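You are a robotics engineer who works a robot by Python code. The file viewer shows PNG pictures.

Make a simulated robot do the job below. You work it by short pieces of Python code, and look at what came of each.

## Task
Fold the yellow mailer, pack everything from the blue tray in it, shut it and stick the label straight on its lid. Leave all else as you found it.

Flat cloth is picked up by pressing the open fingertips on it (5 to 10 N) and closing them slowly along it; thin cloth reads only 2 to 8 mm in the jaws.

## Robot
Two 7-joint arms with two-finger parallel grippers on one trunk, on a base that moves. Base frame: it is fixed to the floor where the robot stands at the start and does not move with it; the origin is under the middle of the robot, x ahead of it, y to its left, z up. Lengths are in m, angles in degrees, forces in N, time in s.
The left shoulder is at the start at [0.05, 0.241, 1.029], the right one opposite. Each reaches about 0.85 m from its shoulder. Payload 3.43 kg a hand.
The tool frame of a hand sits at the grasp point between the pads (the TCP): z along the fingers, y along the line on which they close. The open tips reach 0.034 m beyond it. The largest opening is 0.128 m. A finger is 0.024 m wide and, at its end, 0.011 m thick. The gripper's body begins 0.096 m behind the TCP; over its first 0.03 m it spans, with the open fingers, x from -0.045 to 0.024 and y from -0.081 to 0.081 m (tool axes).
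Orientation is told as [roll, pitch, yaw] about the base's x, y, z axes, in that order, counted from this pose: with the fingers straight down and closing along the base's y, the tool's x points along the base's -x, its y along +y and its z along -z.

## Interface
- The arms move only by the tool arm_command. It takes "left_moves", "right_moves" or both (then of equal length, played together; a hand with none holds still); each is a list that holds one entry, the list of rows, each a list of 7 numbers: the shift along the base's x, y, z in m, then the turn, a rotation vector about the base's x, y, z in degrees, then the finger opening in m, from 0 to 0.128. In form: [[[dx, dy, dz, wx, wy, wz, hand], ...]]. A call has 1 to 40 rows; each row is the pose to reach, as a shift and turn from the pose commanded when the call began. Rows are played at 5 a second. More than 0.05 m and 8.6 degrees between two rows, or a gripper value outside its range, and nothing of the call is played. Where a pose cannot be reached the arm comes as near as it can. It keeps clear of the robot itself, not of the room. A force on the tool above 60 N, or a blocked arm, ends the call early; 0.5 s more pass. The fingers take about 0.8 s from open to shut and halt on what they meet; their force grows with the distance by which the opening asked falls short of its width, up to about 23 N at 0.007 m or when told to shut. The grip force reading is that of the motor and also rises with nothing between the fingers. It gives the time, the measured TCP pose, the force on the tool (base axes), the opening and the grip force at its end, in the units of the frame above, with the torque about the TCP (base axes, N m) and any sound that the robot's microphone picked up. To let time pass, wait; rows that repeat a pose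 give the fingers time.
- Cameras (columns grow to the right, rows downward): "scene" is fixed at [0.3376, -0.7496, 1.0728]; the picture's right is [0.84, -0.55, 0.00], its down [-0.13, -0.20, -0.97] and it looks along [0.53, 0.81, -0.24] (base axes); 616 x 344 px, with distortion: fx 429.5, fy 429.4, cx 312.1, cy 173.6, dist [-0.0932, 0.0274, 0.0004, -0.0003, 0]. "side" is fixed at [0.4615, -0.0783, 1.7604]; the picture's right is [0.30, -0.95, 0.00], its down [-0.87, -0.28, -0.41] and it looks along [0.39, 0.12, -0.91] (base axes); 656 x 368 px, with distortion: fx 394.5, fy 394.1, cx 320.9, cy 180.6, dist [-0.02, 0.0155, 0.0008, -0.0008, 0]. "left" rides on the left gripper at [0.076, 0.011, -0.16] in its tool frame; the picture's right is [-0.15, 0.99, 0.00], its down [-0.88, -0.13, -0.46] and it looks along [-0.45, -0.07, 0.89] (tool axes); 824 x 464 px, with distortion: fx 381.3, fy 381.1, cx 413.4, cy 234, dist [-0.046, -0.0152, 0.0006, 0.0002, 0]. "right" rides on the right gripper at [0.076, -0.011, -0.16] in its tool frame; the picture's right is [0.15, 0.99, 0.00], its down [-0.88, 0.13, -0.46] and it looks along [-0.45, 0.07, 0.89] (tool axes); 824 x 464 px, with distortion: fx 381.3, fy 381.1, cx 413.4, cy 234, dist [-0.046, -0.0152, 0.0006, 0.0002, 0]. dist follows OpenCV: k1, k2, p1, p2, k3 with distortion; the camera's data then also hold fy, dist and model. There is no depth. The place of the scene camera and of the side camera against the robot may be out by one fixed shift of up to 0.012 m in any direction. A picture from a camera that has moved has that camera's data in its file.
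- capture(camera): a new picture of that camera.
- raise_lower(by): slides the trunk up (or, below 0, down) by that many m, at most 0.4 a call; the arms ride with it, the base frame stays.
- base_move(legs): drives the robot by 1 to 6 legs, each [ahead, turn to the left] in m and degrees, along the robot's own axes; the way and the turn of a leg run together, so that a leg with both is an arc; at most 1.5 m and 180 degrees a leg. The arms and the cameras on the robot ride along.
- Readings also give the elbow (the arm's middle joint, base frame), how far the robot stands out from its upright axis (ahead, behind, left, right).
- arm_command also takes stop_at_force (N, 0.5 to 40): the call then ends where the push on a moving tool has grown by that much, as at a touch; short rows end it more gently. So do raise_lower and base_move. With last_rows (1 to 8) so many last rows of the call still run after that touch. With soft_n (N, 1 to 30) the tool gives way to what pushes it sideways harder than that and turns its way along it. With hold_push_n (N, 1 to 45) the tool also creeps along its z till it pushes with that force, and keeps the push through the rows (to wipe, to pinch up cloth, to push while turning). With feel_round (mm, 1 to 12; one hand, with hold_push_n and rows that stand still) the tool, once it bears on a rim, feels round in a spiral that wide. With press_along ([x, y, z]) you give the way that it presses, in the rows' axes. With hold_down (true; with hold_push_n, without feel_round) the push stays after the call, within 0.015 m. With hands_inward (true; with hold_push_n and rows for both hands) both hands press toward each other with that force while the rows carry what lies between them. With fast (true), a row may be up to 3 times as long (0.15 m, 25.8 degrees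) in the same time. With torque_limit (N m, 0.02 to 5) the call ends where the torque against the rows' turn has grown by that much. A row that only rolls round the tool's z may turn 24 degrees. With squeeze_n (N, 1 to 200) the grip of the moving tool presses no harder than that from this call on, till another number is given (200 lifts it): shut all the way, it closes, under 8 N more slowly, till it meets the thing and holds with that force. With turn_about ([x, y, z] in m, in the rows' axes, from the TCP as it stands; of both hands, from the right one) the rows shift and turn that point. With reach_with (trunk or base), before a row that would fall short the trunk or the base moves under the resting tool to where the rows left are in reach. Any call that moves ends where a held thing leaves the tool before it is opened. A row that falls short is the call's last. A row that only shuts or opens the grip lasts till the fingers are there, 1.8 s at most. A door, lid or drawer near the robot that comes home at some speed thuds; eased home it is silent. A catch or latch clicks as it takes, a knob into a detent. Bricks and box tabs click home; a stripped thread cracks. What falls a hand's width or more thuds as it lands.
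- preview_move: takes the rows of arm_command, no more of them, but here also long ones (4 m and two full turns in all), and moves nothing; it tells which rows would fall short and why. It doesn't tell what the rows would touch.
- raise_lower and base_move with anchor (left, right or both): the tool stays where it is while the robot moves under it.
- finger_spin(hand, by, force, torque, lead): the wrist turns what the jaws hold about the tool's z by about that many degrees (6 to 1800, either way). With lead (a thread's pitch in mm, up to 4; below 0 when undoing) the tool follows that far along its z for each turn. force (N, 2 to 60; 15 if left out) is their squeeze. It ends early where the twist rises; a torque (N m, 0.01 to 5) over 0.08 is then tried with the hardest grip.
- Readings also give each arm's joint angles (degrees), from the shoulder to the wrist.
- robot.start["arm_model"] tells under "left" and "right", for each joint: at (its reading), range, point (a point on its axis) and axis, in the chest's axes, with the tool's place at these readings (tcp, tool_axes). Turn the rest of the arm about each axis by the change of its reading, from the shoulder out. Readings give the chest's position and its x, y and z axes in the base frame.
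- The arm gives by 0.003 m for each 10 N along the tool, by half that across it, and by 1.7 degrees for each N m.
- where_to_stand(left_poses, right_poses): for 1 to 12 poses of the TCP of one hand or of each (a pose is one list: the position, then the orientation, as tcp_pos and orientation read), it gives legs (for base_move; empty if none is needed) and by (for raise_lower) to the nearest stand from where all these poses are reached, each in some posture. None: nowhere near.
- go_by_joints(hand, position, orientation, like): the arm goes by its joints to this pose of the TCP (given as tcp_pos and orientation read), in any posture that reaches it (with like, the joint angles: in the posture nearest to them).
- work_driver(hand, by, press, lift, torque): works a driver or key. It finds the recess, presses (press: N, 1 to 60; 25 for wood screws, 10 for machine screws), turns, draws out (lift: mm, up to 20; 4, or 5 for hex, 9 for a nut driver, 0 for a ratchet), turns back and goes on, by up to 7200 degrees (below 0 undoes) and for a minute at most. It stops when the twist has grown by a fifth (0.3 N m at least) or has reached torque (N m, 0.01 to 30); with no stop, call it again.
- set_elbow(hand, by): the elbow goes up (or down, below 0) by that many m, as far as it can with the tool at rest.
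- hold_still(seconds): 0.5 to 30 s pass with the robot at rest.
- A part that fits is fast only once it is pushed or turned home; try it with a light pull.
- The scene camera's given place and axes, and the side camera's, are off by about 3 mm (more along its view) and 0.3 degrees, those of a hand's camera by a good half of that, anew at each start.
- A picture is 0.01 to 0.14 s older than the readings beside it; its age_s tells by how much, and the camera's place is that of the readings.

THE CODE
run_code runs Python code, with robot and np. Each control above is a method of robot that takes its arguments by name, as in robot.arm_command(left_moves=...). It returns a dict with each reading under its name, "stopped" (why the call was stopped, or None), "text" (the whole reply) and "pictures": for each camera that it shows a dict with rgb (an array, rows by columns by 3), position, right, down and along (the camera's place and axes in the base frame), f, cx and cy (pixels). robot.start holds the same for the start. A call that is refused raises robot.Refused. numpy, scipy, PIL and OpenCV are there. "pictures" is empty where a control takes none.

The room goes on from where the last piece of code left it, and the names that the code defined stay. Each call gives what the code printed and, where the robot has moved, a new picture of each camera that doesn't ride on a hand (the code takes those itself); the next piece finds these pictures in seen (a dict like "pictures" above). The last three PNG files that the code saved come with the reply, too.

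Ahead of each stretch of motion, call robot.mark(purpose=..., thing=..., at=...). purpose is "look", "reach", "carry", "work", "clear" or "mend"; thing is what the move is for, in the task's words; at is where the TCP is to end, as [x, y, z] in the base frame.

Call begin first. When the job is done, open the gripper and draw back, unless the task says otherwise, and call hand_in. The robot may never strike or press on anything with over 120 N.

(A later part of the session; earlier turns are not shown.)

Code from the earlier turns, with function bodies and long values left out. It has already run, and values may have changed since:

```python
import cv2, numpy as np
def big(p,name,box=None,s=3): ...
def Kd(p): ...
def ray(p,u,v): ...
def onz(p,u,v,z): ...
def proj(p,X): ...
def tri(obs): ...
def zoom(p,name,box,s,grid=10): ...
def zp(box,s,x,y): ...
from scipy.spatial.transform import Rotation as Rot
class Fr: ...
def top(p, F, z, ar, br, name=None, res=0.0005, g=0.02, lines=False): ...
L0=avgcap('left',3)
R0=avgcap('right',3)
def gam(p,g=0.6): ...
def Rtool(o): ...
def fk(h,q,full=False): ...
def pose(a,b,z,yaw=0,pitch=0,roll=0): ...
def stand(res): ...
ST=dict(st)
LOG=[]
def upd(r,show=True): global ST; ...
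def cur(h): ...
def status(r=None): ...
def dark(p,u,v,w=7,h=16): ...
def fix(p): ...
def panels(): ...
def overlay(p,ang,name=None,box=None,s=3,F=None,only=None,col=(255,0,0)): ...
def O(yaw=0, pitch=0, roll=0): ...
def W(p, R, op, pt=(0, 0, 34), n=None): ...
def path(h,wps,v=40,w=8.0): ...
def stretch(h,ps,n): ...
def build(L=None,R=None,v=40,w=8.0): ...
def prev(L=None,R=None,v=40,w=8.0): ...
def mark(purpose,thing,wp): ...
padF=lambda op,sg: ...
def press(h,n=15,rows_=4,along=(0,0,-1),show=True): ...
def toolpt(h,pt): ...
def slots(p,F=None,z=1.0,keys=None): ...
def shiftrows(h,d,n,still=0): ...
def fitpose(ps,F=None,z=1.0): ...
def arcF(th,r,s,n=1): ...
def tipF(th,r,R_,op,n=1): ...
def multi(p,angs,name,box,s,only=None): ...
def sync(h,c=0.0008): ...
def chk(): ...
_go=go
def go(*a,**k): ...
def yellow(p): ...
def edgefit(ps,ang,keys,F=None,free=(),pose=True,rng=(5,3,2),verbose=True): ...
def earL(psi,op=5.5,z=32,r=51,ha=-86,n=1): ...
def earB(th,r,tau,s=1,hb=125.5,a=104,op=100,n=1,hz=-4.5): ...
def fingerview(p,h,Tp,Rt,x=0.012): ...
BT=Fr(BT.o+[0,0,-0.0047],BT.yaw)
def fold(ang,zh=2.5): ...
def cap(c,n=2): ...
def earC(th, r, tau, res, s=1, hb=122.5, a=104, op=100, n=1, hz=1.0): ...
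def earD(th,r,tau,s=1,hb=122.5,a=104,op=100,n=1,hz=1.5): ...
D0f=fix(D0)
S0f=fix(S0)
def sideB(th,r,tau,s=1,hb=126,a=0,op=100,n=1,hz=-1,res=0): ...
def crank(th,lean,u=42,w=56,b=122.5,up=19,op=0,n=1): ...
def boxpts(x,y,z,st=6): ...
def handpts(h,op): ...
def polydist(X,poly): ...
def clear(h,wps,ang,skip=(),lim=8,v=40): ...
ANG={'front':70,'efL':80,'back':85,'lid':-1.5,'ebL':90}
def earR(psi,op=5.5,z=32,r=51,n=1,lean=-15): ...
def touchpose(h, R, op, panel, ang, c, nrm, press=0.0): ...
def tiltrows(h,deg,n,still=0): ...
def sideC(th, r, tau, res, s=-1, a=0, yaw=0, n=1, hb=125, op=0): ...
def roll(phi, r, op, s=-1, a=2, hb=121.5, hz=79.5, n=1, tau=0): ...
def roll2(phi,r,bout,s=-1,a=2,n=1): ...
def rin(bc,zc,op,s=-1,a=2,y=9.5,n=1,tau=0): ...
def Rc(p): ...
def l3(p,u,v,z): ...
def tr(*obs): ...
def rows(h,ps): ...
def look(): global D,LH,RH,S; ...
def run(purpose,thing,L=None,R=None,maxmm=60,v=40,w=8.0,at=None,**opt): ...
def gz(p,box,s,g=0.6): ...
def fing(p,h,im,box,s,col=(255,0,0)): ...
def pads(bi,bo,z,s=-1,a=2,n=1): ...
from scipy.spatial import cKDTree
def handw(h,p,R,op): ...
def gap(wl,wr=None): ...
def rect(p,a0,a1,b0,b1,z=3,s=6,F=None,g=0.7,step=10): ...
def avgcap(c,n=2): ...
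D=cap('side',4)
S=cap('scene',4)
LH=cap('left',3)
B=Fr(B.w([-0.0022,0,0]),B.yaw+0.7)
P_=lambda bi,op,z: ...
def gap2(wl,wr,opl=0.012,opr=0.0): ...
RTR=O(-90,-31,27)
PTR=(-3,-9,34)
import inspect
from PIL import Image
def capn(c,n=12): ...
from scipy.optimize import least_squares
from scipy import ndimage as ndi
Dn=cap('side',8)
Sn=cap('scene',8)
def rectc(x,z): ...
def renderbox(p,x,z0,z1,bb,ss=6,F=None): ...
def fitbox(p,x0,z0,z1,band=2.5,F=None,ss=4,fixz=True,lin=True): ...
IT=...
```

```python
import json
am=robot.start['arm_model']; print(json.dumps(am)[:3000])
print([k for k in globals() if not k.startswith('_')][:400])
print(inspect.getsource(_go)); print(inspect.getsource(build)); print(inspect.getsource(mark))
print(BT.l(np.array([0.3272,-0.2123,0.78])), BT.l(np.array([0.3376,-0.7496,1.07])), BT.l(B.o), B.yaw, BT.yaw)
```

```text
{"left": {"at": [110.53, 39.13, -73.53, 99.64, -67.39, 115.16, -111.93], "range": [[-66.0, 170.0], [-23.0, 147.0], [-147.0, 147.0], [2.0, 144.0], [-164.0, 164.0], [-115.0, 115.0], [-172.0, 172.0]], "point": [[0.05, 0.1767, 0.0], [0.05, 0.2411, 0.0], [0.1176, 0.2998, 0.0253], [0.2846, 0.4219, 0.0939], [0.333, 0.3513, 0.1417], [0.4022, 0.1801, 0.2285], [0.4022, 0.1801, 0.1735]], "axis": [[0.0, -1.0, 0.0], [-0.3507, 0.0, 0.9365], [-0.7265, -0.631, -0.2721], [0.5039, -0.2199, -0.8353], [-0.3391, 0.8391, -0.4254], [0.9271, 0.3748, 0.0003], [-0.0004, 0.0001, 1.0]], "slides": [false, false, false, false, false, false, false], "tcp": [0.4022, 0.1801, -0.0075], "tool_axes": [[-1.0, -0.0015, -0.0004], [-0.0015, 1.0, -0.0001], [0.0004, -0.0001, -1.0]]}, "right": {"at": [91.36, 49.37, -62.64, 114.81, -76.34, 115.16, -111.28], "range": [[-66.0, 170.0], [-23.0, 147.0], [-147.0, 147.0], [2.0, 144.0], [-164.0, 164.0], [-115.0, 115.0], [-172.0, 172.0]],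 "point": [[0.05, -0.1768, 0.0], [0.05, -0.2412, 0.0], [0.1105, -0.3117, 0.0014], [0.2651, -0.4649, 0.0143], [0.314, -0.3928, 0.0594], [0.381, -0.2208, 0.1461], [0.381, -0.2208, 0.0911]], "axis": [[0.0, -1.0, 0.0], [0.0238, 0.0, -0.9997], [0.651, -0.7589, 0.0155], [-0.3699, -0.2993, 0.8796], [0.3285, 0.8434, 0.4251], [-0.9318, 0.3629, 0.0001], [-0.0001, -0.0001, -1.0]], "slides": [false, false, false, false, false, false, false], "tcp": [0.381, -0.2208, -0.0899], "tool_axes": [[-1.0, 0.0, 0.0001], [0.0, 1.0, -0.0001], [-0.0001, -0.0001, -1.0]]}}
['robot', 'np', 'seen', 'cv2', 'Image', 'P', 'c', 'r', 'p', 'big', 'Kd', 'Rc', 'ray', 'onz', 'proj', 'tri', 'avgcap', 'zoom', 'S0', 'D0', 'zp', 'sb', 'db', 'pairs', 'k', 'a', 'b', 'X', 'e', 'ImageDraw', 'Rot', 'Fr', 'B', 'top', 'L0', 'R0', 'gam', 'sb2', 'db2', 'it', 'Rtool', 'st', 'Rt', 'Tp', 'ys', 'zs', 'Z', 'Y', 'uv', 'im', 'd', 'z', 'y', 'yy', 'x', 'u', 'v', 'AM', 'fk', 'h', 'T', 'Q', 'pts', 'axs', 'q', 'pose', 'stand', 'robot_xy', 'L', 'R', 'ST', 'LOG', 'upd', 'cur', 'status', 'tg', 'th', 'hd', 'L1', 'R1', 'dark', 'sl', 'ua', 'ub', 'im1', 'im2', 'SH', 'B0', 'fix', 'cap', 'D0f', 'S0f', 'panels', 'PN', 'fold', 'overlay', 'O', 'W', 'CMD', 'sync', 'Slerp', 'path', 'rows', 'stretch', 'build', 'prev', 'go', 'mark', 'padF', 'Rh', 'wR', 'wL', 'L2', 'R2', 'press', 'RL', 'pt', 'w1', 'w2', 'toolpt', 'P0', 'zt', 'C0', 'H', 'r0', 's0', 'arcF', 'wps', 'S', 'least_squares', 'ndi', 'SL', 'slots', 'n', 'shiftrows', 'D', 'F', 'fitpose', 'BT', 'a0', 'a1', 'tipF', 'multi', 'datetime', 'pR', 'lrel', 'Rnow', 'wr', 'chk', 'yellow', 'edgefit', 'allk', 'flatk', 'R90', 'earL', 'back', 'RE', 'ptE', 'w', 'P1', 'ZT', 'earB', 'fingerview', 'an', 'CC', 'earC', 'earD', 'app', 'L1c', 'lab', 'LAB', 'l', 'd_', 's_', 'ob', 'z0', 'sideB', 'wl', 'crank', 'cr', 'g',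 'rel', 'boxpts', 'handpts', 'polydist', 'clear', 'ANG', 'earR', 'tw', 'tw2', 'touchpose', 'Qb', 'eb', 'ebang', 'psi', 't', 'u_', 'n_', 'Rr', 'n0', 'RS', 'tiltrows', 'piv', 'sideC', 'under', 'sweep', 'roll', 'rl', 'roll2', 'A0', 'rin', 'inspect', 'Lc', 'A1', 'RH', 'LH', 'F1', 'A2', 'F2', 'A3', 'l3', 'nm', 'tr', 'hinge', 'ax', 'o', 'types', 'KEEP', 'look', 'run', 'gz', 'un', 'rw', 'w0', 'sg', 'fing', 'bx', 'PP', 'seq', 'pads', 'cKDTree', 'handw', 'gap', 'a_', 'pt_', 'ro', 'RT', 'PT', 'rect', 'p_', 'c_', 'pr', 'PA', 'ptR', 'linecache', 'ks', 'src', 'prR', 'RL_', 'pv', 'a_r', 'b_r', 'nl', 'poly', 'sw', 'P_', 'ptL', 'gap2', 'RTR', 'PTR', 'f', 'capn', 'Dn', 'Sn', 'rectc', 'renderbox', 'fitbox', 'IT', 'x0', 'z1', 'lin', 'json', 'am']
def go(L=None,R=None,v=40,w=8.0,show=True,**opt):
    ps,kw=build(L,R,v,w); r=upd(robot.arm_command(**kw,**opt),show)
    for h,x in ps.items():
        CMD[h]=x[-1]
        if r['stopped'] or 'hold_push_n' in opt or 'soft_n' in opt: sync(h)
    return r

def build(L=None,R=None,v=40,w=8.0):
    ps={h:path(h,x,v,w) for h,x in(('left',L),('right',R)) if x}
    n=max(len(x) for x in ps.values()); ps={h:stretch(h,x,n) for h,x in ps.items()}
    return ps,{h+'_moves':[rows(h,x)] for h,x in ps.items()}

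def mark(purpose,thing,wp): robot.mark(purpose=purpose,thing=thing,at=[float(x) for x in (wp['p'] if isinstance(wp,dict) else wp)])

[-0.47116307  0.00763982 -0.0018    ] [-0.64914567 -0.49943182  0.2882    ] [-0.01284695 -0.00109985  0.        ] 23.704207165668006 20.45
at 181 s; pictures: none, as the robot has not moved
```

```python
def fkc(h,q):
    m=am[h]; R=np.eye(3); t=np.zeros(3); P=[];A=[]
    for i in range(7):
        ax=np.array(m['axis'][i]); ax=ax/np.linalg.norm(ax); pt=np.array(m['point'][i])
        P.append(R@pt+t); A.append(R@ax)
        Ri=Rot.from_rotvec(ax*np.radians(q[i]-m['at'][i])).as_matrix()
        t=t+R@(pt-Ri@pt); R=R@Ri
    return R@np.array(m['tcp'])+t, R@np.array(m['tool_axes']).T, np.array(P), np.array(A)
def chestF(st):  # st = (a,b,heading in BT, chest z world)
    o=BT.w(np.array([st[0],st[1],0.])); o=np.array([o[0],o[1],st[3]]); return o,Rot.from_euler('z',BT.yaw+st[2],degrees=True).as_matrix()
def ik(h,p,R,st,q0,it=80,null=0.3):
    o,Rk=chestF(st); pt=Rk.T@(p-o); Rt_=Rk.T@R; q=np.array(q0,float); rg=np.array(am[h]['range']); mid=rg.mean(1); hw=np.ptp(rg,axis=1)/2
    for i in range(it):
        x,Rx,P,A=fkc(h,q); e=np.r_[pt-x,0.25*Rot.from_matrix(Rt_@Rx.T).as_rotvec()]
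        J=np.vstack([np.cross(A,x-P).T,0.25*A.T]); Ji=J.T@np.linalg.inv(J@J.T+1e-4*np.eye(6))
        u=(q-mid)/hw; g=-np.sign(u)*np.maximum(0,abs(u)-0.75)*null
        dq=np.degrees(Ji@e+(np.eye(7)-Ji@J)@g); s=np.abs(dq).max(); dq*=min(1,10/s) if s>0 else 1
        q=np.clip(q+dq,rg[:,0],rg[:,1])
        if np.linalg.norm(e)<2e-4 and s<0.3: break
    x,Rx,P,A=fkc(h,q); err=np.linalg.norm(np.r_[pt-x,0.25*Rot.from_matrix(Rt_@Rx.T).as_rotvec()])*1000
    return q,err,np.minimum(q-rg[:,0],rg[:,1]-q).min(),BT.l(o+Rk@P[3])*1000
def WT(p,R,op,pt=(0,0,34),n=None):
    return dict(p=BT.w((np.array(p,float)-R@np.array(pt,float))/1000),R=BT.R@R,op=op/1000,n=n)
def Oy(yaw,pitch=0,roll=0,yaw0=0):  # lean in the thing's own frame, then turn by its yaw
    return Rot.from_euler('z',yaw,degrees=True).as_matrix()@O(yaw0,pitch,roll)
st0=(-0.4712,0.0076,0.45,1.1223)
for h in('left','right'):
    p,R=cur(h); print(h,ik(h,p,R,st0,ST[h+'_joint angles']))
def testseq(h,wps,st,q=None):
    q=ST[h+'_joint angles'] if q is None else q
    for nm_,w_ in wps:
        q,err,mg,el=ik(h,w_['p'],w_['R'],st,q); print(f'  {h} {nm_:8s} err {err:5.1f} margin {mg:5.1f} q',q.round(0),'elbow',el.round(0))
    return q
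def seqs(byaw=16,bc=(100,-462),pit=0):
    c,s=np.cos(np.radians(byaw)),np.sin(np.radians(byaw)); vv=np.array([-s,c])
    Rs=[('pen',WT((84,-470,3),Oy(13.5,0,0,-90),80)),('box',W((5,0,5),O(-90),60)),('water',WT((164,-445,3),Oy(15.5,0,0,-90),80)),('geo',WT((246,-420,3),Oy(17.7,0,0,-90),80)),
        ('hook',WT((447,-355,5),Oy(31.7,-50),100)),('top',WT((392,-389,9),Oy(31.7,-40),100)),
        ('pick',WT((*(bc-vv*70),3),Oy(byaw,pit,10),45)),('lift',WT((*(bc-vv*70),100),Oy(byaw,pit,10),45)),('place',W((5,-70,36),Oy(0,pit,10),45))]
    Ls=[('pick',WT((*(bc+vv*70),3),Oy(byaw,pit,-10),45)),('lift',WT((*(bc+vv*70),100),Oy(byaw,pit,-10),45)),('place',W((5,70,36),Oy(0,pit,-10),45))]
    return Ls,Rs
for st in [(-0.38,-0.17,0,1.122),(-0.38,0.0076,0,1.122)]:
    print(st); Ls,Rs=seqs(); testseq('right',Rs,st); testseq('left',Ls,st)
def pose7(w_):
    e=Rot.from_matrix(w_['R']@np.diag([-1,1,-1.])).as_euler('xyz',degrees=True); return [*map(float,w_['p']),*map(float,e)]
print(pose7(dict(zip('pR',cur('right')))))
print(robot.where_to_stand(left_poses=[pose7(w_) for _,w_ in Ls],right_poses=[pose7(w_) for n_,w_ in Rs if n_!='hook'])['text'])
print(robot.where_to_stand(right_poses=[pose7(w_) for n_,w_ in Rs if n_ in('pen','box','water','geo','top')])['text'])
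```

```text
left (array([  96.26173064,   25.05929733, -109.96057092,   96.50011402,
        -87.29154674,   76.26677055, -107.04770938]), np.float64(1.4148377793763816e-05), np.float64(37.039429076636324), array([-136.13313896,  365.63800025,  365.23299084]))
right (array([  70.5062671 ,   13.66083395,  -82.19409222,  124.70959777,
       -140.85472548,   86.17584804,   19.86022928]), np.float64(0.02414315543887061), np.float64(19.290402227879895), array([-129.58259548, -284.85554535,  240.97040462]))
(-0.38, -0.17, 0, 1.122)
  right pen      err   0.0 margin  24.6 q [  68.   56.  -74.  100. -102.   90.  -61.] elbow [-151. -657.  275.]
  right box      err   0.0 margin   5.4 q [  75.  -18.  -86.   69. -106.   92.   -8.] elbow [ -50. -299.  268.]
  right water    err   0.0 margin  27.8 q [ 78.  42. -83.  78. -99.  87. -70.] elbow [ -91. -603.  291.]
  right geo      err   0.0 margin  28.6 q [ 81.  23. -83.  44. -99.  86. -86.] elbow [ -40. -512.  295.]
  right hook     err 273.1 margin   0.0 q [  71.    9.  -55.   11.  -85.   38. -172.] elbow [ -34. -444.  253.]
  right top      err 156.6 margin   0.0 q [  72.   24.  -72.   37.  -90.   46. -172.] elbow [ -52. -521.  257.]
  right pick     err  16.5 margin   0.0 q [  72.   58.  -76.   79.  -89.   86. -172.] elbow [-155. -662.  289.]
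  right lift     err   6.5 margin   0.0 q [  89.   59.  -84.   81.  -81.   94. -172.] elbow [-153. -666.  340.]
  right place    err   0.0 margin  27.8 q [ 85.   5. -91.  95. -95.  79. -93.] elbow [ -21. -417.  310.]
  left pick     err  26.6 margin   0.0 q [ 81. -23. -93.  43. -95.  75. -96.] elbow [-56. -68. 297.]
  left lift     err  17.5 margin   0.0 q [ 93. -23. -89.  45. -87.  82. -95.] elbow [-53. -68. 356.]
  left place    err   0.0 margin  19.8 q [  87.   68.  -95.  124.  -90.   76. -122.] elbow [-198.  352.  332.]
(-0.38, 0.0076, 0, 1.122)
  right pen      err   0.0 margin  28.3 q [ 65.  69. -69.  84. -98.  87. -91.] elbow [-212. -517.  293.]
  right box      err   0.0 margin  21.9 q [  75.   16.  -86.  105. -104.   93.   -5.] elbow [ -36. -300.  264.]
  right water    err   0.0 margin  30.2 q [ 78.  54. -83.  63. -95.  85. -97.] elbow [-134. -472.  302.]
  right geo      err   0.1 margin  15.5 q [  82.   26.  -83.   18.  -96.   84. -117.] elbow [ -46. -354.  304.]
  right hook     err 362.3 margin   0.0 q [  71.   21.  -45.    6.  -78.   48. -172.] elbow [ -48. -334.  258.]
  right top      err 317.3 margin   0.0 q [  73.   27.  -49.   10.  -88.   56. -172.] elbow [ -54. -359.  272.]
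  right pick     err 163.9 margin   0.0 q [  72.   58.  -71.   46.  -91.   91. -172.] elbow [-155. -485.  291.]
  right lift     err 152.9 margin   0.0 q [  88.   59.  -79.   48.  -88.  101. -172.] elbow [-156. -491.  337.]
  right place    err   0.0 margin  26.5 q [  78.   38.  -84.  118.  -96.   83. -104.] elbow [ -78. -408.  290.]
  left pick     err 399.6 margin   0.0 q [ 81. -23. -98.  10. -89.  74. -99.] elbow [-56. 109. 292.]
  left lift     err 410.3 margin   0.0 q [  94.  -23.  -90.    5.  -85.   81. -102.] elbow [-53. 109. 357.]
  left place    err 338.5 margin   0.0 q [  51.  -23. -100.    2.  -94.   84. -172.] elbow [-116.  109.  164.]
[0.6527, 0.0067, 0.9054, 30.700000000000006, 27.300000000000008, -66.3]
legs: None
by: None
legs: [[0.0, -63.4], [0.1677, 0.0], [0.0, 93.4]]
by: -0.1
at 181 s; pictures: scene, side
```

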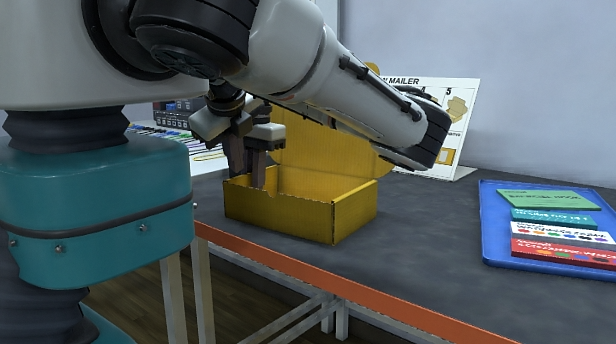

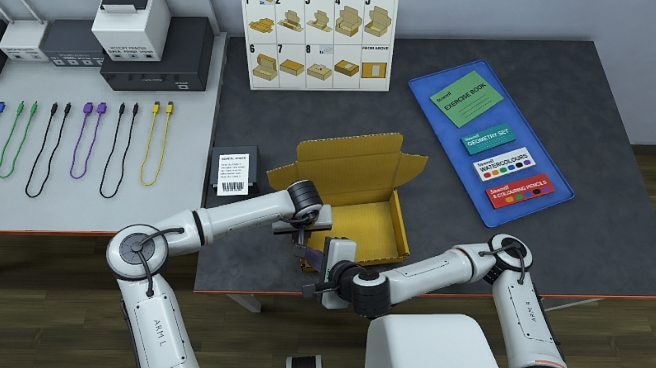

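```python
def seqs(byaw=16,bc=(100,-462),pit=-18,tau=15):
    c,s=np.cos(np.radians(byaw)),np.sin(np.radians(byaw)); vv=np.array([-s,c])
    Rs=[('pen',WT((84,-470,3),Oy(13.5,0,tau,-90),80)),('box',W((5,0,5),Oy(0,0,tau,-90),60)),('box hi',W((0,0,100),Oy(0,0,tau,-90),60)),('water',WT((164,-445,3),Oy(15.5,0,tau,-90),80)),('geo',WT((246,-420,3),Oy(17.7,0,tau,-90),80)),
        ('top',WT((392,-389,9),Oy(31.7,-40,0,-180),100)),('hook',WT((447,-355,5),Oy(31.7,-50,0,-180),100)),
        ('pick',WT((*(bc-vv*70),3),Oy(byaw,pit,10,-180),45)),('lift',WT((*(bc-vv*70),100),Oy(byaw,pit,10,-180),45)),('place',W((5,-70,36),Oy(0,pit,10,-180),45))]
    Ls=[('pick',WT((*(bc+vv*70),3),Oy(byaw,pit,-10),45)),('lift',WT((*(bc+vv*70),100),Oy(byaw,pit,-10),45)),('place',W((5,70,36),Oy(0,pit,-10),45))]
    return Ls,Rs
for st,kw_ in [((-0.385,-0.2,0,1.122),dict(tau=5)),((-0.385,-0.22,0,1.07),dict(tau=10)),((-0.39,-0.17,0,1.07),dict(tau=0,pit=-25)),((-0.40,-0.2,10,1.07),dict(tau=0,pit=-25))]:
    print(st,kw_); Ls,Rs=seqs(**kw_); testseq('right',Rs,st); testseq('left',Ls,st)
# waist and table edge
Sx=cap('scene',4); gz(Sx,(0,0,320,344),4).save('a.png')
rect(Dn,-300,100,-700,400,z=0,s=1.2,F=BT,step=50).save('b.png')
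```

```text
(-0.385, -0.2, 0, 1.122) {'tau': 5}
  right pen      err   0.0 margin  26.1 q [ 68.  53. -72.  97. -99.  89. -62.] elbow [-147. -678.  270.]
  right box      err   0.0 margin   3.6 q [  72.  -19.  -83.   65. -110.   90.  -10.] elbow [ -62. -319.  256.]
  right box hi   err   0.0 margin   4.0 q [ 89. -19. -84.  68. -92.  91.  -6.] elbow [ -48. -322.  340.]
  right water    err   0.0 margin  31.0 q [ 80.  39. -86.  74. -92.  84. -71.] elbow [ -86. -622.  297.]
  right geo      err   0.0 margin  30.0 q [ 82.  18. -86.  36. -91.  85. -90.] elbow [ -37. -518.  300.]
  right top      err   0.0 margin  33.0 q [ 74.  21. -76.  35. -89.  45. -26.] elbow [ -48. -532.  262.]
  right hook     err  18.8 margin  13.0 q [ 71.   8. -65.  15. -80.  35. -47.] elbow [ -39. -468.  248.]
  right pick     err   0.0 margin  44.4 q [ 72.  70. -83. 100. -92.  61.  14.] elbow [-215. -726.  305.]
  right lift     err   0.0 margin  40.1 q [ 82.  71. -78. 102. -87.  75.  15.] elbow [-217. -728.  328.]
  right place    err   0.0 margin  22.0 q [  78.   -1.  -90.  103. -121.   87.  102.] elbow [ -32. -416.  278.]
  left pick     err   0.0 margin   2.1 q [  90.  -21. -107.   66. -104.   70.  -70.] elbow [-52. -87. 335.]
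  left lift     err   0.0 margin   4.0 q [ 99. -19. -98.  68. -98.  78. -73.] elbow [-52. -78. 384.]
  left place    err   0.0 margin   5.2 q [ 101.   82. -115.  139. -111.   63. -114.] elbow [-274.  346.  344.]
(-0.385, -0.22, 0, 1.07) {'tau': 10}
  right pen      err   0.0 margin  21.3 q [ 71.  53. -67.  97. -92.  94. -61.] elbow [-142. -697.  229.]
  right box      err   0.0 margin   4.0 q [  78.  -19.  -80.   68. -104.   89.   -9.] elbow [ -54. -342.  232.]
  right box hi   err   0.0 margin   4.1 q [ 95. -19. -80.  67. -88.  89.  -7.] elbow [ -50. -342.  316.]
  right water    err   0.0 margin  26.1 q [ 83.  39. -82.  74. -87.  89. -71.] elbow [ -83. -641.  260.]
  right geo      err   0.0 margin  24.6 q [ 86.  17. -83.  34. -87.  90. -91.] elbow [ -33. -531.  270.]
  right top      err   0.0 margin  39.8 q [ 79.  22. -78.  42. -91.  48. -17.] elbow [ -45. -559.  235.]
  right hook     err   4.9 margin   2.5 q [ 79.   2. -65.   4. -79.  40. -49.] elbow [ -29. -454.  235.]
  right pick     err 1019.9 margin   0.0 q [ 170.  -23.  -52.    2.  -68.  115. -172.] elbow [-299. -326.  565.]
  right lift     err 1059.7 margin   0.0 q [ 170.  -23.  -71.    2.  -87.   80. -172.] elbow [-293. -323.  563.]
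  right place    err 1021.9 margin   0.0 q [ 170.  -23.  -84.    2. -101.   99. -172.] elbow [-289. -322.  562.]
  left pick     err   0.0 margin   7.0 q [  97.  -16. -104.   74.  -99.   73.  -69.] elbow [-44. -83. 321.]
  left lift     err   0.0 margin   8.3 q [106. -15. -95.  73. -92.  81. -74.] elbow [-51. -77. 368.]
  left place    err   0.0 margin   5.4 q [ 108.   87. -108.  139.  -99.   71. -122.] elbow [-301.  330.  293.]
(-0.39, -0.17, 0, 1.07) {'tau': 0, 'pit': -25}
  right pen      err   0.0 margin  20.3 q [ 77.  55. -76.  99. -97.  95. -62.] elbow [-152. -655.  251.]
  right box      err   0.0 margin   5.3 q [ 85. -18. -87.  68. -96.  92.  -8.] elbow [ -52. -298.  264.]
  right box hi   err   0.0 margin   5.3 q [102. -18. -88.  67. -78.  93.  -8.] elbow [ -58. -298.  351.]
  right water    err   0.0 margin  29.2 q [ 92.  41. -96.  76. -88.  86. -71.] elbow [ -93. -600.  294.]
  right geo      err   0.0 margin  28.0 q [ 90.  21. -95.  40. -86.  87. -88.] elbow [ -43. -502.  288.]
  right top      err   0.0 margin  33.8 q [ 81.  24. -84.  36. -79.  48. -28.] elbow [ -52. -520.  246.]
  right hook     err  12.3 margin  13.8 q [ 77.  12. -73.  16. -73.  40. -47.] elbow [ -39. -457.  225.]
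  right pick     err   0.0 margin  40.9 q [ 84.  78. -91. 103. -87.  57.   9.] elbow [-257. -710.  279.]
  right lift     err   0.0 margin  41.2 q [ 94.  78. -85. 103. -82.  72.  11.] elbow [-255. -710.  296.]
  right place    err   0.0 margin  26.0 q [  90.    3.  -92.  113. -117.   86.  111.] elbow [ -29. -407.  289.]
  left pick     err  42.9 margin   0.0 q [  84.  -23.  -92.   61. -122.   85.  -72.] elbow [-64. -68. 256.]
  left lift     err  40.6 margin   0.0 q [ 100.  -23.  -90.   61. -106.   87.  -74.] elbow [-67. -68. 338.]
  left place    err  19.7 margin   0.0 q [  97.   80. -100.  144. -114.   70. -103.] elbow [-265.  373.  294.]
(-0.4, -0.2, 10, 1.07) {'tau': 0, 'pit': -25}
  right pen      err   0.0 margin  18.8 q [ 68.  67. -66. 107. -97.  96. -55.] elbow [-130. -679.  243.]
  right box      err   0.0 margin  12.3 q [ 85. -11. -86.  70. -97.  93.  -3.] elbow [ -27. -301.  262.]
  right box hi   err   0.0 margin  12.0 q [101. -11. -88.  69. -79.  94.  -3.] elbow [ -32. -300.  348.]
  right water    err   0.0 margin  28.9 q [ 92.  54. -95.  86. -89.  86. -64.] elbow [ -72. -630.  293.]
  right geo      err   0.0 margin  28.4 q [ 91.  37. -95.  57. -87.  87. -78.] elbow [ -24. -552.  290.]
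  right top      err   0.0 margin  52.7 q [ 81.  42. -87.  55. -86.  44. -13.] elbow [ -38. -577.  250.]
  right hook     err   0.0 margin  35.0 q [ 76.  31. -79.  37. -78.  35. -29.] elbow [ -20. -524.  223.]
  right pick     err   0.0 margin  32.2 q [ 84.  92. -92. 112. -89.  55.  15.] elbow [-246. -733.  286.]
  right lift     err   0.0 margin  32.5 q [ 93.  92. -83. 112. -83.  73.  16.] elbow [-245. -733.  291.]
  right place    err   0.0 margin  24.4 q [  89.    8.  -91.  114. -118.   91.  115.] elbow [   0. -397.  281.]
  left pick     err 106.2 margin   0.0 q [  82.  -23.  -91.   59. -124.   83.  -79.] elbow [-98. -44. 248.]
  left lift     err 100.6 margin   0.0 q [ 101.  -23.  -90.   58. -106.   84.  -80.] elbow [-100.  -44.  340.]
  left place    err   0.0 margin   9.1 q [  95.   68.  -98.  135. -109.   66. -113.] elbow [-308.  345.  298.]
at 181 s; pictures: a.png, b.png
```

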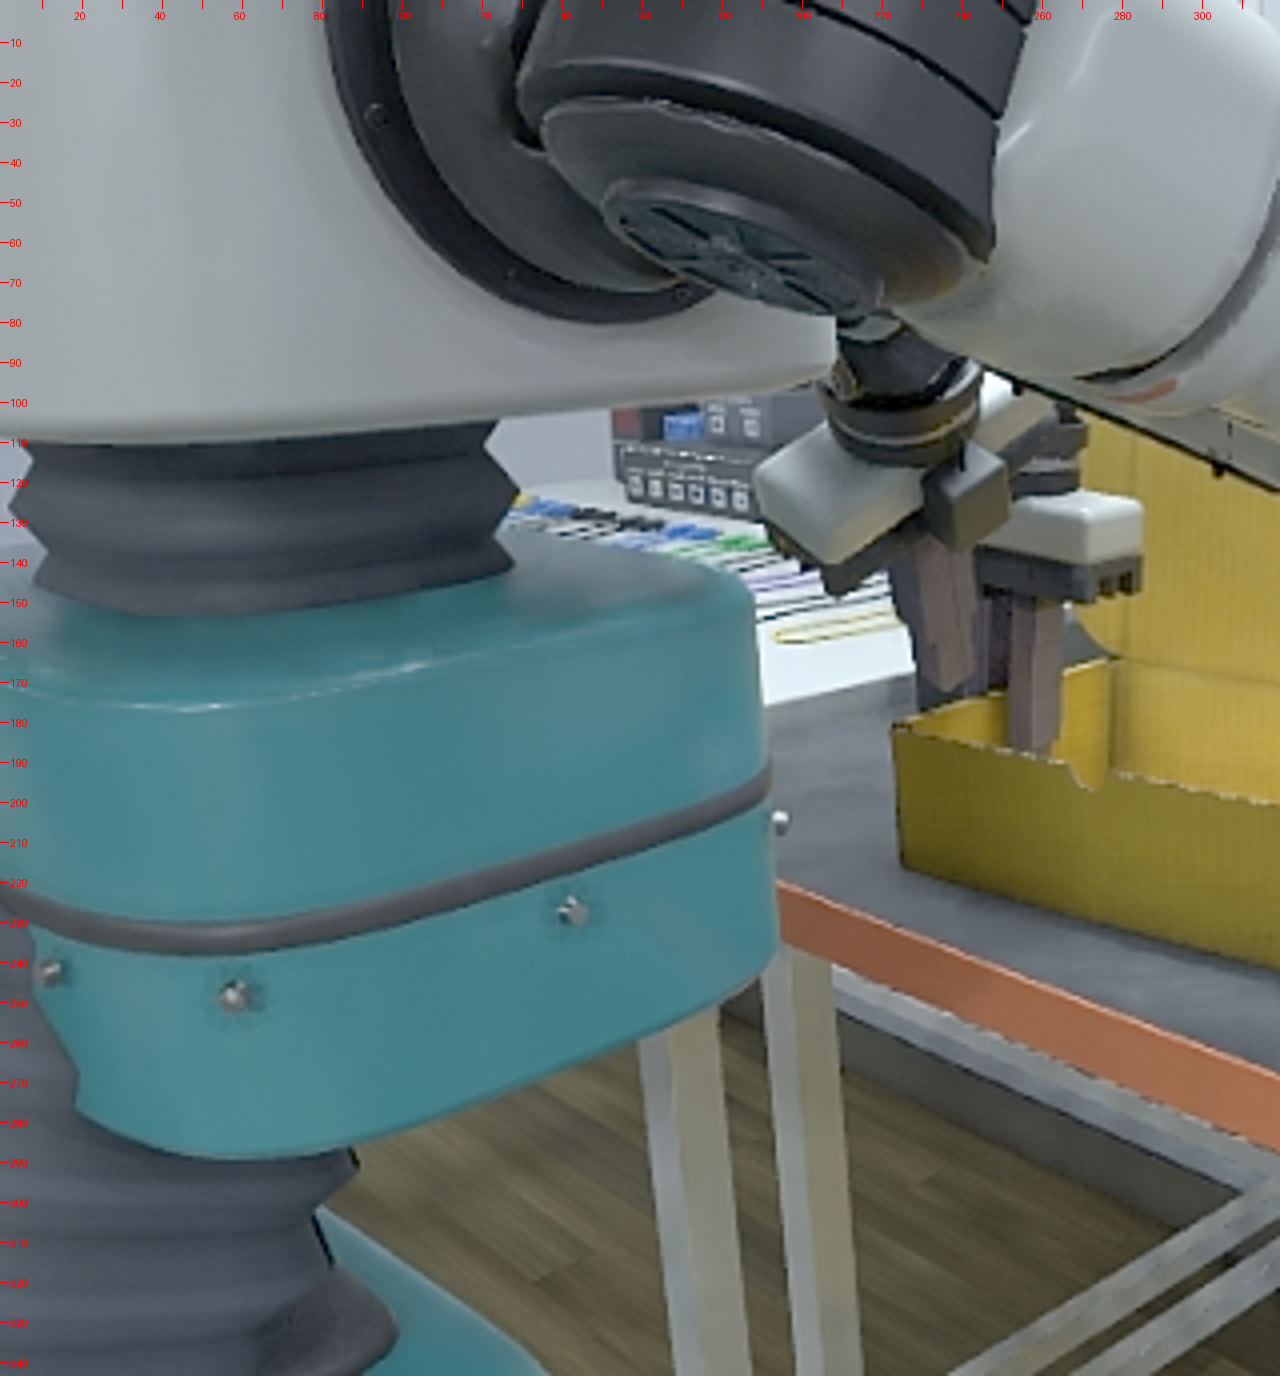

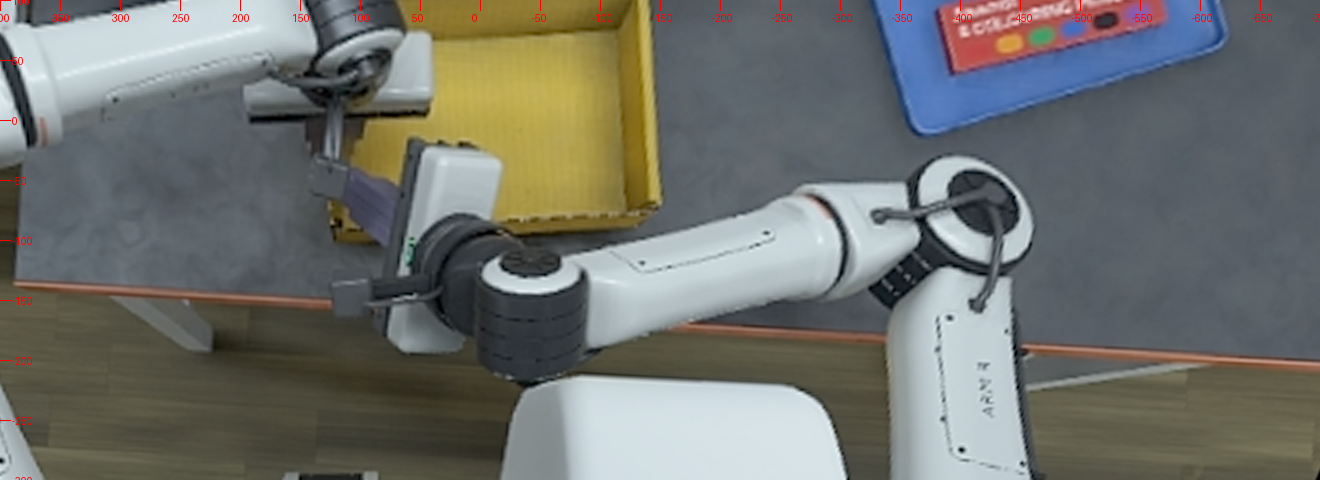

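```python
def reachm(h,w_,st,q0):
    q,err,mg,el=ik(h,w_['p'],w_['R'],st,q0); return q,(mg if err<1 else -err)
qL0=[90,0,-95,75,-100,75,-80]; qR0=[72,60,-83,90,-92,61,14]
best=[]
for a_ in(-0.39,):
  for hd_ in(-25,-30,-35,-40):
    for byaw,bc in((16,(100,-462)),(0,(122,-456)),(-20,(134,-452))):
      for pit in(-15,-25,-35):
        st=(a_,0.0076,hd_,1.10); Ls,Rs=seqs(byaw,np.array(bc),pit)
        qa,ma=reachm('left',Ls[0][1],st,qL0); qb,mb=reachm('right',Rs[7][1],st,qR0)
        best.append((round(min(ma,mb),1),a_,hd_,byaw,pit,round(ma),round(mb),qa.round(0).tolist(),qb.round(0).tolist()))
for b_ in sorted(best,reverse=True)[:10]: print(b_)
# waist points on the plane b=-0.12 (its right flank) and on the mid plane
def onb(p,u,v,b):
    o,d=ray(p,u,v); ol=BT.l(o); dl=BT.R.T@d; return ((ol+dl*(b-ol[1])/dl[1])*1000).round(0)
for nm_,uv_ in dict(waist_bot_front=(193,243),waist_top=(187,148),waist_bot_near=(60,289),low1=(80,302),low2=(135,343),bellow=(89,290),chest=(208,93)).items():
    print(nm_,[onb(Sx,*uv_,b) for b in(-0.14,-0.1,0.0,0.1)])
```

```text
(np.float64(33.0), -0.39, -40, -20, -35, 33, 44, [89.0, 10.0, -108.0, 72.0, -123.0, 63.0, -81.0], [76.0, 21.0, -82.0, 59.0, -105.0, 49.0, 21.0])
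(np.float64(32.8), -0.39, -40, -20, -25, 33, 34, [88.0, 10.0, -101.0, 63.0, -110.0, 64.0, -97.0], [80.0, 11.0, -81.0, 39.0, -95.0, 60.0, 8.0])
(np.float64(25.1), -0.39, -35, -20, -35, 25, 53, [88.0, 2.0, -107.0, 64.0, -121.0, 61.0, -86.0], [76.0, 30.0, -83.0, 67.0, -107.0, 49.0, 27.0])
(np.float64(24.0), -0.39, -35, -20, -25, 24, 45, [87.0, 1.0, -100.0, 54.0, -109.0, 63.0, -103.0], [79.0, 22.0, -82.0, 51.0, -97.0, 60.0, 15.0])
(np.float64(20.2), -0.39, -40, 0, -35, 20, 27, [89.0, -3.0, -109.0, 62.0, -119.0, 76.0, -62.0], [77.0, 11.0, -75.0, 29.0, -83.0, 57.0, -28.0])
(np.float64(17.0), -0.39, -30, -20, -35, 17, 55, [87.0, -6.0, -106.0, 56.0, -119.0, 59.0, -91.0], [75.0, 40.0, -83.0, 74.0, -109.0, 49.0, 31.0])
(np.float64(15.6), -0.39, -35, -20, -15, 18, 16, [85.0, -5.0, -94.0, 36.0, -97.0, 67.0, -121.0], [83.0, 5.0, -81.0, 18.0, -89.0, 72.0, -4.0])
(np.float64(14.4), -0.39, -30, -20, -25, 14, 55, [85.0, -9.0, -99.0, 43.0, -107.0, 62.0, -110.0], [78.0, 32.0, -82.0, 61.0, -98.0, 60.0, 20.0])
(np.float64(12.3), -0.39, -35, 0, -35, 12, 43, [88.0, -11.0, -109.0, 54.0, -119.0, 74.0, -67.0], [75.0, 24.0, -76.0, 45.0, -85.0, 55.0, -19.0])
(np.float64(11.2), -0.39, -35, 0, -25, 15, 11, [88.0, -8.0, -103.0, 50.0, -111.0, 72.0, -78.0], [81.0, 7.0, -76.0, 13.0, -83.0, 68.0, -32.0])
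waist_bot_front [array([-382., -140.,  109.]), array([-352., -100.,   89.]), array([-277.,    0.,   37.]), array([-203.,  100.,  -15.])]
waist_top [array([-381., -140.,  214.]), array([-351., -100.,  205.]), array([-276.,    0.,  183.]), array([-200.,  100.,  160.])]
waist_bot_near [array([-524., -140.,  115.]), array([-510., -100.,   95.]), array([-475.,    0.,   45.]), array([-439.,  100.,   -5.])]
low1 [array([-510., -140.,   96.]), array([-494., -100.,   74.]), array([-454.,    0.,   18.]), array([-415.,  100.,  -37.])]
low2 [array([-464., -140.,   28.]), array([-443., -100.,   -2.]), array([-391.,    0.,  -76.]), array([-338.,  100., -150.])]
bellow [array([-500., -140.,  104.]), array([-483., -100.,   82.]), array([-441.,    0.,   29.]), array([-399.,  100.,  -24.])]
chest [array([-349., -140.,  269.]), array([-316., -100.,  266.]), array([-232.,    0.,  258.]), array([-148.,  100.,  251.])]
at 181 s; pictures: none, as the robot has not moved
```

```python
import itertools,time
def ends(bc,byaw,d=70):
    vv=np.array([-np.sin(np.radians(byaw)),np.cos(np.radians(byaw))]); return np.array(bc)+vv*d,np.array(bc)-vv*d
def score(st,byaw,bc,pl,pr,tau,verbose=False):
    eL,eR=ends(bc,byaw)
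    T_=[('right','box',W((5,0,5),Oy(0,0,tau,-90),60),[72,-15,-83,65,-110,90,-10]),('right','geo',WT((246,-420,3),Oy(17.7,0,tau,-90),80),[82,18,-86,36,-91,85,-90]),
        ('right','hook',WT((447,-355,5),Oy(31.7,-50,0,-180),100),[76,31,-79,37,-78,35,-29]),
        ('right','pick',WT((*eR,3),Oy(byaw,pr,10,-180),45),qR0),('right','place',W((5,-70,36),Oy(0,pr,10,-180),45),[78,-1,-90,103,-121,87,102]),
        ('left','pick',WT((*eL,3),Oy(byaw,pl,-10),45),[90,-15,-107,66,-104,70,-70]),('left','place',W((5,70,36),Oy(0,pl,-10),45),[100,80,-110,135,-105,65,-114])]
    out=[]
    for h,nm_,w_,q0 in T_:
        q,err,mg,el=ik(h,w_['p'],w_['R'],st,q0,it=30); out.append(round(mg if err<1 else -err))
        if verbose: print(h,nm_,q.round(0),el.round(0))
    return out
t0=time.time(); res_=[]
for a_,b_,hd_ in itertools.product((-0.38,-0.35),(-0.2,-0.24,-0.28),(-5,0,5,10)):
    for byaw,bc in((16,(100,-462)),(0,(122,-456))):
        for pl in(-5,-15):
            s_=score((a_,b_,hd_,1.11),byaw,bc,pl,-15,15); res_.append((min(s_),sum(np.minimum(s_,20)),a_,b_,hd_,byaw,pl,s_))
for r_ in sorted(res_,reverse=True)[:14]: print(r_)
print(time.time()-t0)
```

```text
(9, np.int64(117), -0.38, -0.28, 10, 0, -15, [9, 31, 42, 27, 18, 10, 21])
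(9, np.int64(116), -0.35, -0.28, 10, 16, -5, [9, 32, 53, 24, 17, 10, 24])
(9, np.int64(115), -0.35, -0.24, 5, 0, -5, [11, 30, 48, 27, 19, 9, 16])
(9, np.int64(115), -0.35, -0.28, 10, 0, -5, [9, 32, 53, 21, 17, 9, 24])
(9, np.int64(113), -0.35, -0.28, 10, 0, -15, [9, 32, 53, 21, 17, 12, 15])
(9, np.int64(113), -0.38, -0.24, 5, 0, -15, [11, 29, 28, 33, 20, 9, 13])
(8, np.int64(115), -0.38, -0.28, 10, 16, -5, [9, 31, 42, 31, 18, 8, 29])
(8, np.int64(114), -0.35, -0.24, 5, 16, -5, [11, 30, 48, 31, 19, 8, 16])
(8, np.int64(111), -0.35, -0.2, 0, 0, -5, [13, 28, 35, 34, 21, 8, 10])
(8, np.int64(109), -0.35, -0.28, 10, 16, -15, [9, 32, 53, 24, 17, 8, 15])
(7, np.int64(118), -0.38, -0.24, 5, 16, -5, [11, 29, 28, 38, 20, 7, 23])
(7, np.int64(114), -0.38, -0.28, 10, 16, -15, [9, 31, 42, 31, 18, 7, 21])
(7, np.int64(110), -0.35, -0.2, 0, 16, -5, [13, 28, 35, 38, 21, 7, 10])
(7, np.int64(108), -0.35, -0.24, 5, 0, -15, [11, 30, 48, 27, 19, 11, 7])
5.733475208282471
at 181 s; pictures: none, as the robot has not moved
```

```python
camp=np.array([0.3376,-0.7496,1.0728])
for k,v_ in list(globals().items()):
    if isinstance(v_,dict) and 'rgb' in v_ and 'along' in v_:
        out=[]
        for z_ in(1.07,0.8,0.4,0.0):
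            X=np.array([camp[0],camp[1],z_]); dz=(X-np.array(v_['position']))@np.array(v_['along'])
            if dz>0.05:
                uv_=proj(v_,X)[0]; H_,W_=v_['rgb'].shape[:2]
                ang_=np.degrees(np.arccos(dz/np.linalg.norm(X-np.array(v_['position']))))
                if -60<uv_[0]<W_+60 and -60<uv_[1]<H_+60 and ang_<60: out.append((z_,uv_.round(0).tolist()))
        if out: print(k,out)
Image.fromarray(np.vstack([D0f['rgb'],np.pad(S0f['rgb'],((0,0),(0,40),(0,0)))])).resize((1312,1424),Image.LANCZOS).save('a.png')
Image.fromarray(np.vstack([L0['rgb'],R0['rgb']])).save('b.png')
```

```text
L0 [(0.4, [0.0, 134.0]), (0.0, [112.0, 102.0])]
R0 [(0.4, [108.0, 23.0]), (0.0, [215.0, 26.0])]
at 181 s; pictures: a.png, b.png
```

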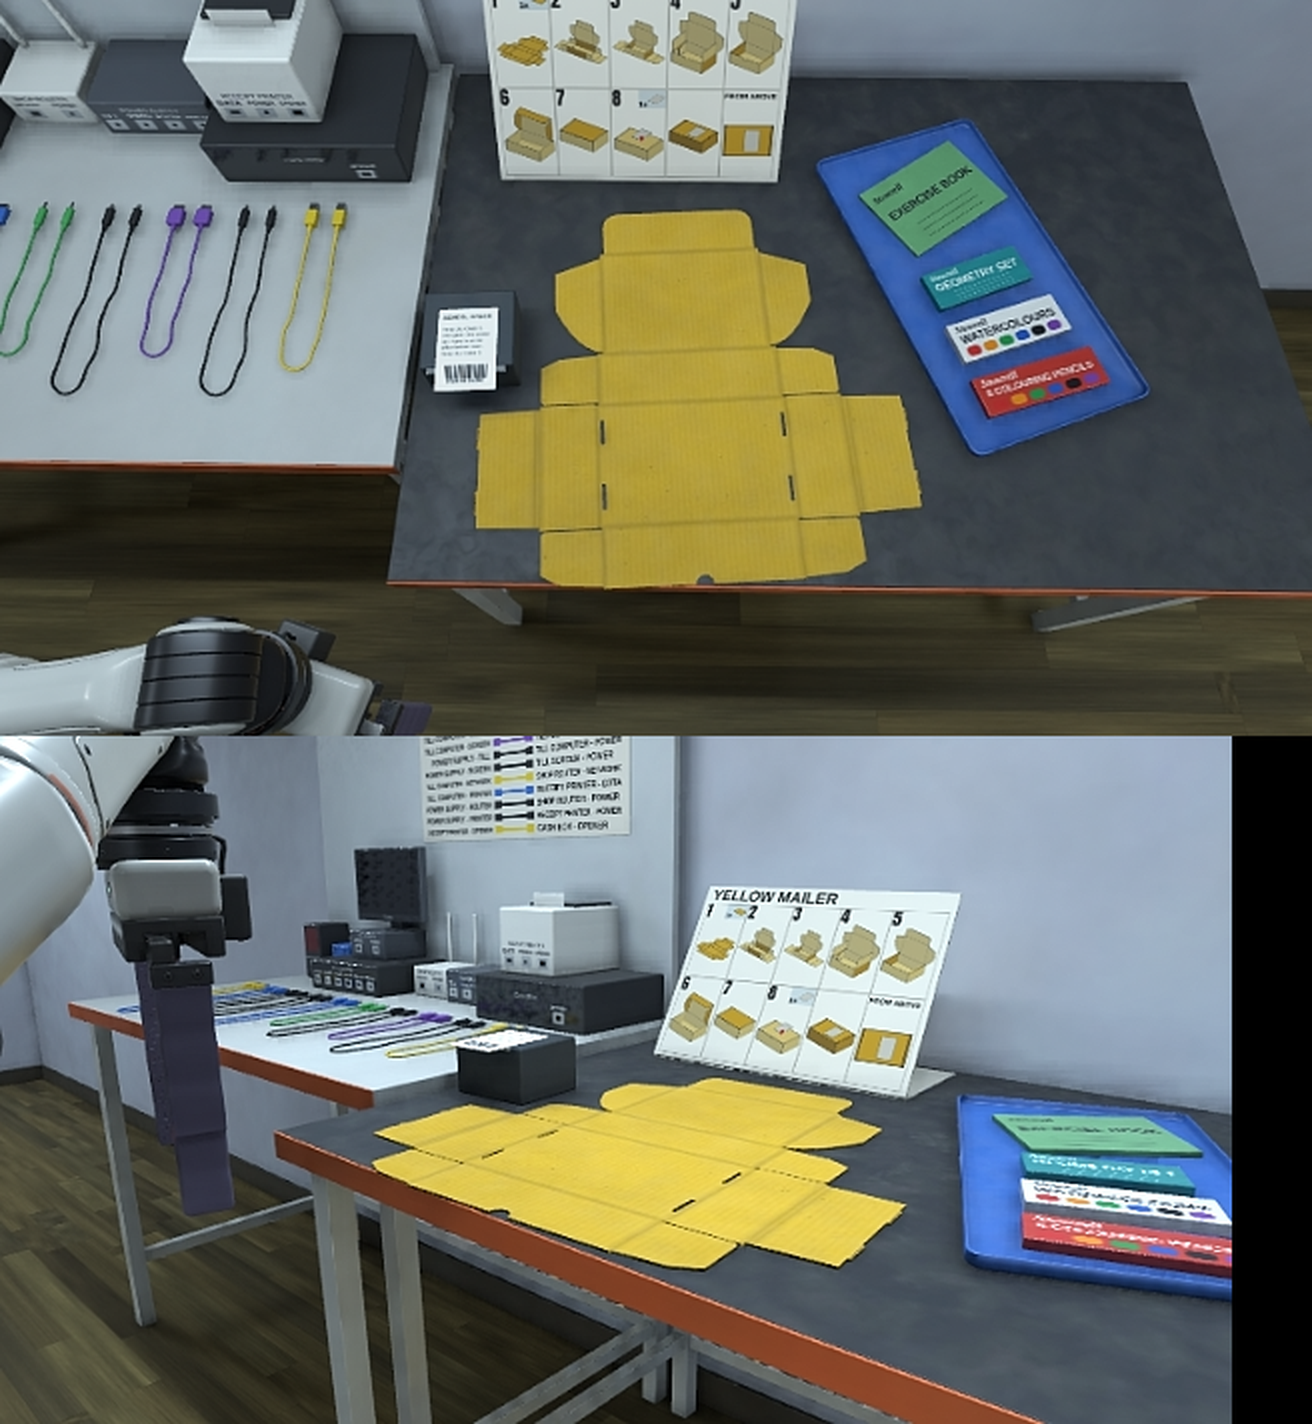

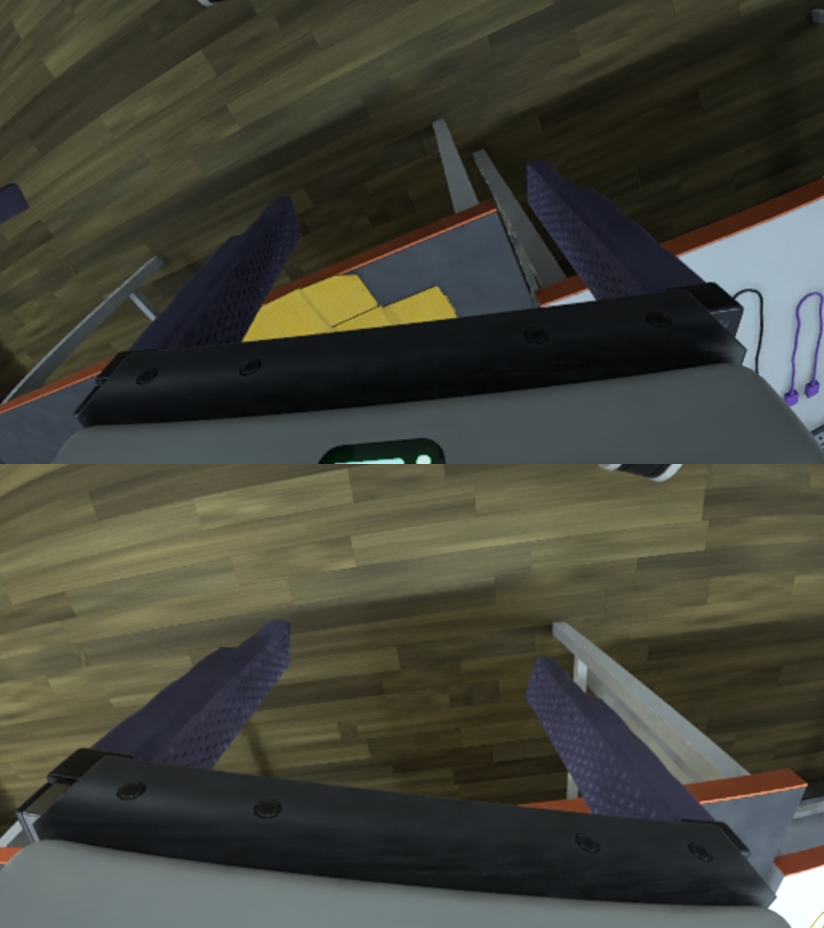

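```python
print(toolpt('right',PTR))
r=run('work','yellow mailer: left wall, press its tabs home',R=[W((-60,122.5,80),RTR,0,pt=PTR,n=1),W((-60,123,70),RTR,0,pt=PTR,n=2)],stop_at_force=10)
print(toolpt('right',PTR))
```

```text
[-61.4 117.3  92.2]
3 rows
t 183.0 stopped: stopped in row 3 (right hand): the force on the tool changed by as much as was asked; the commanded pose now lies on the row's line, as far along as the tool got
  > right joints allow a turn about the tool's z of: [180.0, -260.0]
  > stops so far: 1, the hardest at 68 N
  > stopped in row 3 (right hand): the force on the tool changed by as much as was asked; the commanded pose now lies on the row's line, as far along as the tool got
  left tcp [  3.1 123.3  39.3] tip [  3.  125.3   5.4] rpy [ 3.3  0.1 -0. ] F [-1.  -1.2  2. ] M [-0.57  0.09  0.  ] op 0.012 7.4 q [96.1, 25.7, -109.7, 96.6, -87.2, 75.6, -107.5]
  right tcp [-68.  108.9 109.2] tip [-50.7 122.4  83.3] rpy [ 30.9  27.4 -89.7] F [ 1.4 -1.3  2.1] M [ 0.03 -0.07 -0.03] op 0.0001 17.5 q [63.0, 12.7, -79.3, 123.6, -146.2, 87.9, 14.6]
[-58.4 121.8  77.8]
at 183 s; pictures: scene, side
```

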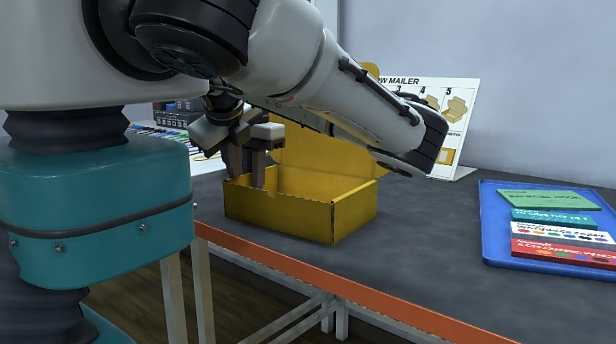

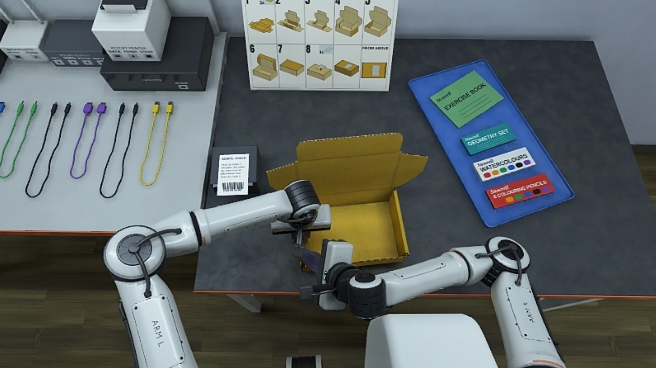

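```python
def standnow():
    x,y,hd_=ST['robot x, y, heading']; l_=BT.l(np.array([x,y,BT.o[2]])); return (l_[0],l_[1],hd_-BT.yaw,ST['chest position'][2])
print([k for k in ST.keys()])
st0=standnow(); print(st0)
stF=(-0.365,-0.25,6.0,st0[3])
def ride(w_,s_from,s_to):
    o0,Ra=chestF(s_from); o1,Rb=chestF(s_to); M=Rb@Ra.T; return dict(p=o1+M@(w_['p']-o0),R=M@w_['R'],op=w_['op'],n=w_.get('n'))
TAU=12
hovP=WT((84,-470,105),Oy(13.5,0,TAU,-90),85)
wr_=ride(hovP,stF,st0); print('right travel tip',(B.l(wr_['p']+wr_['R'][:,2]*.034)*1000).round(0))
Rw=[W((-62,95,100),RTR,0,pt=PTR,n=1),W((-55,0,115),O(-90,-20,22),25,n=3),wr_]
Lw=[W((2,123.5,6),O(0,0,3),46,n=3),W((2,123.5,95),O(0,0,0),46,n=3),WT((-471+285,8+280,215),O(0,0,0),46)]
ANG.update(outL=90,brL=90,inL=90,efL=90,ebL=90); print(ANG)
clear('right',Rw,ANG,lim=12); print('L'); clear('left',Lw,ANG,lim=12)
prev(L=Lw,R=Rw)
ps,kw=build(Lw,Rw,40,8.0)
for i in range(len(ps['left'])):
    XL=np.vstack(list(handpts('left',ps['left'][i][2]).values()))@ps['left'][i][1].T+ps['left'][i][0]*1000
    XR=np.vstack(list(handpts('right',ps['right'][i][2]).values()))@ps['right'][i][1].T+ps['right'][i][0]*1000
    print(i,round(cKDTree(XL).query(XR)[0].min()),(B.l(ps['left'][i][0])*1000).round(0),round(ps['left'][i][2]*1000),(B.l(ps['right'][i][0])*1000).round(0))
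```

```text
['stopped', 'text', 'time', 'left_tcp_pos', 'left_orientation', 'left_contact_force', 'left_moment', 'left_opening', 'left_finger_force', 'left_joint angles', 'left_elbow', 'right_tcp_pos', 'right_orientation', 'right_contact_force', 'right_moment', 'right_opening', 'right_finger_force', 'right_joint angles', 'right_elbow', 'trunk travel left (down, up)', 'robot x, y, heading', 'stands out', 'chest position', 'chest axes', 'pictures', 'arm_model', "left joints allow a turn about the tool's z of", "right joints allow a turn about the tool's z of", 'left_mean force', 'right_mean force', 'right_still pressing with', 'stopped in row 10 (left hand)', 'stopped in row 23 (left hand)', 'stopped in row 8 (left hand)', 'stopped in row 4 (left hand)', 'left_still pressing with', 'stopped in row 11 (right hand)', 'right hand out of reach, approached as far as the arm can', 'stops so far', 'stopped in row 6 (right hand)', 'stopped in row 5 (right hand)', 'stopped in row 4 (right hand)', 'heard', 'stopped in row 7 (left hand)', 'stopped in row 3 (right hand)']
(np.float64(-0.47112812718425706), np.float64(0.0077335171365524825), 0.4499999999999993, 1.1223)
right travel tip [ -47. -251.  105.]
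{'front': 84, 'efL': 90, 'back': 84.5, 'lid': 0, 'ebL': 90, 'efR': 90, 'ebR': 90, 'outR': 90, 'brR': 90, 'inR': 90, 'outL': 90, 'brL': 90, 'inL': 90}
L
 row 1 ['fing-floor -1', 'fing-efL 2', 'fing-ebL 1', 'fing-outL 3', 'fing-brL 3', 'fing-inL -1']
 row 2 ['fing-floor 0', 'fing-efL 11', 'fing-ebL 11', 'fing-outL 10', 'fing-brL 10', 'fing-inL 6']
 row 3 ['fing-floor 1']
13 rows: every row is in reach
0 30 [  2. 125.  37.] 15 [-71.  87. 128.]
1 24 [  2. 123.  39.] 31 [-71.  61. 134.]
2 20 [  2. 122.  40.] 46 [-69.  34. 138.]
3 34 [  2. 122.  70.] 46 [-68.   7. 142.]
4 63 [  2. 123.  99.] 46 [-66. -20. 144.]
5 102 [  2. 124. 129.] 46 [-64. -50. 144.]
6 123 [-21. 148. 146.] 46 [-61. -80. 143.]
7 160 [-43. 173. 163.] 46 [ -59. -109.  142.]
8 209 [-66. 198. 180.] 46 [ -56. -139.  141.]
9 260 [-89. 223. 198.] 46 [ -54. -169.  141.]
10 310 [-111.  248.  215.] 46 [ -51. -199.  140.]
11 363 [-134.  273.  232.] 46 [ -49. -229.  139.]
12 418 [-156.  298.  249.] 46 [ -46. -258.  138.]
at 183 s; pictures: scene, side
```

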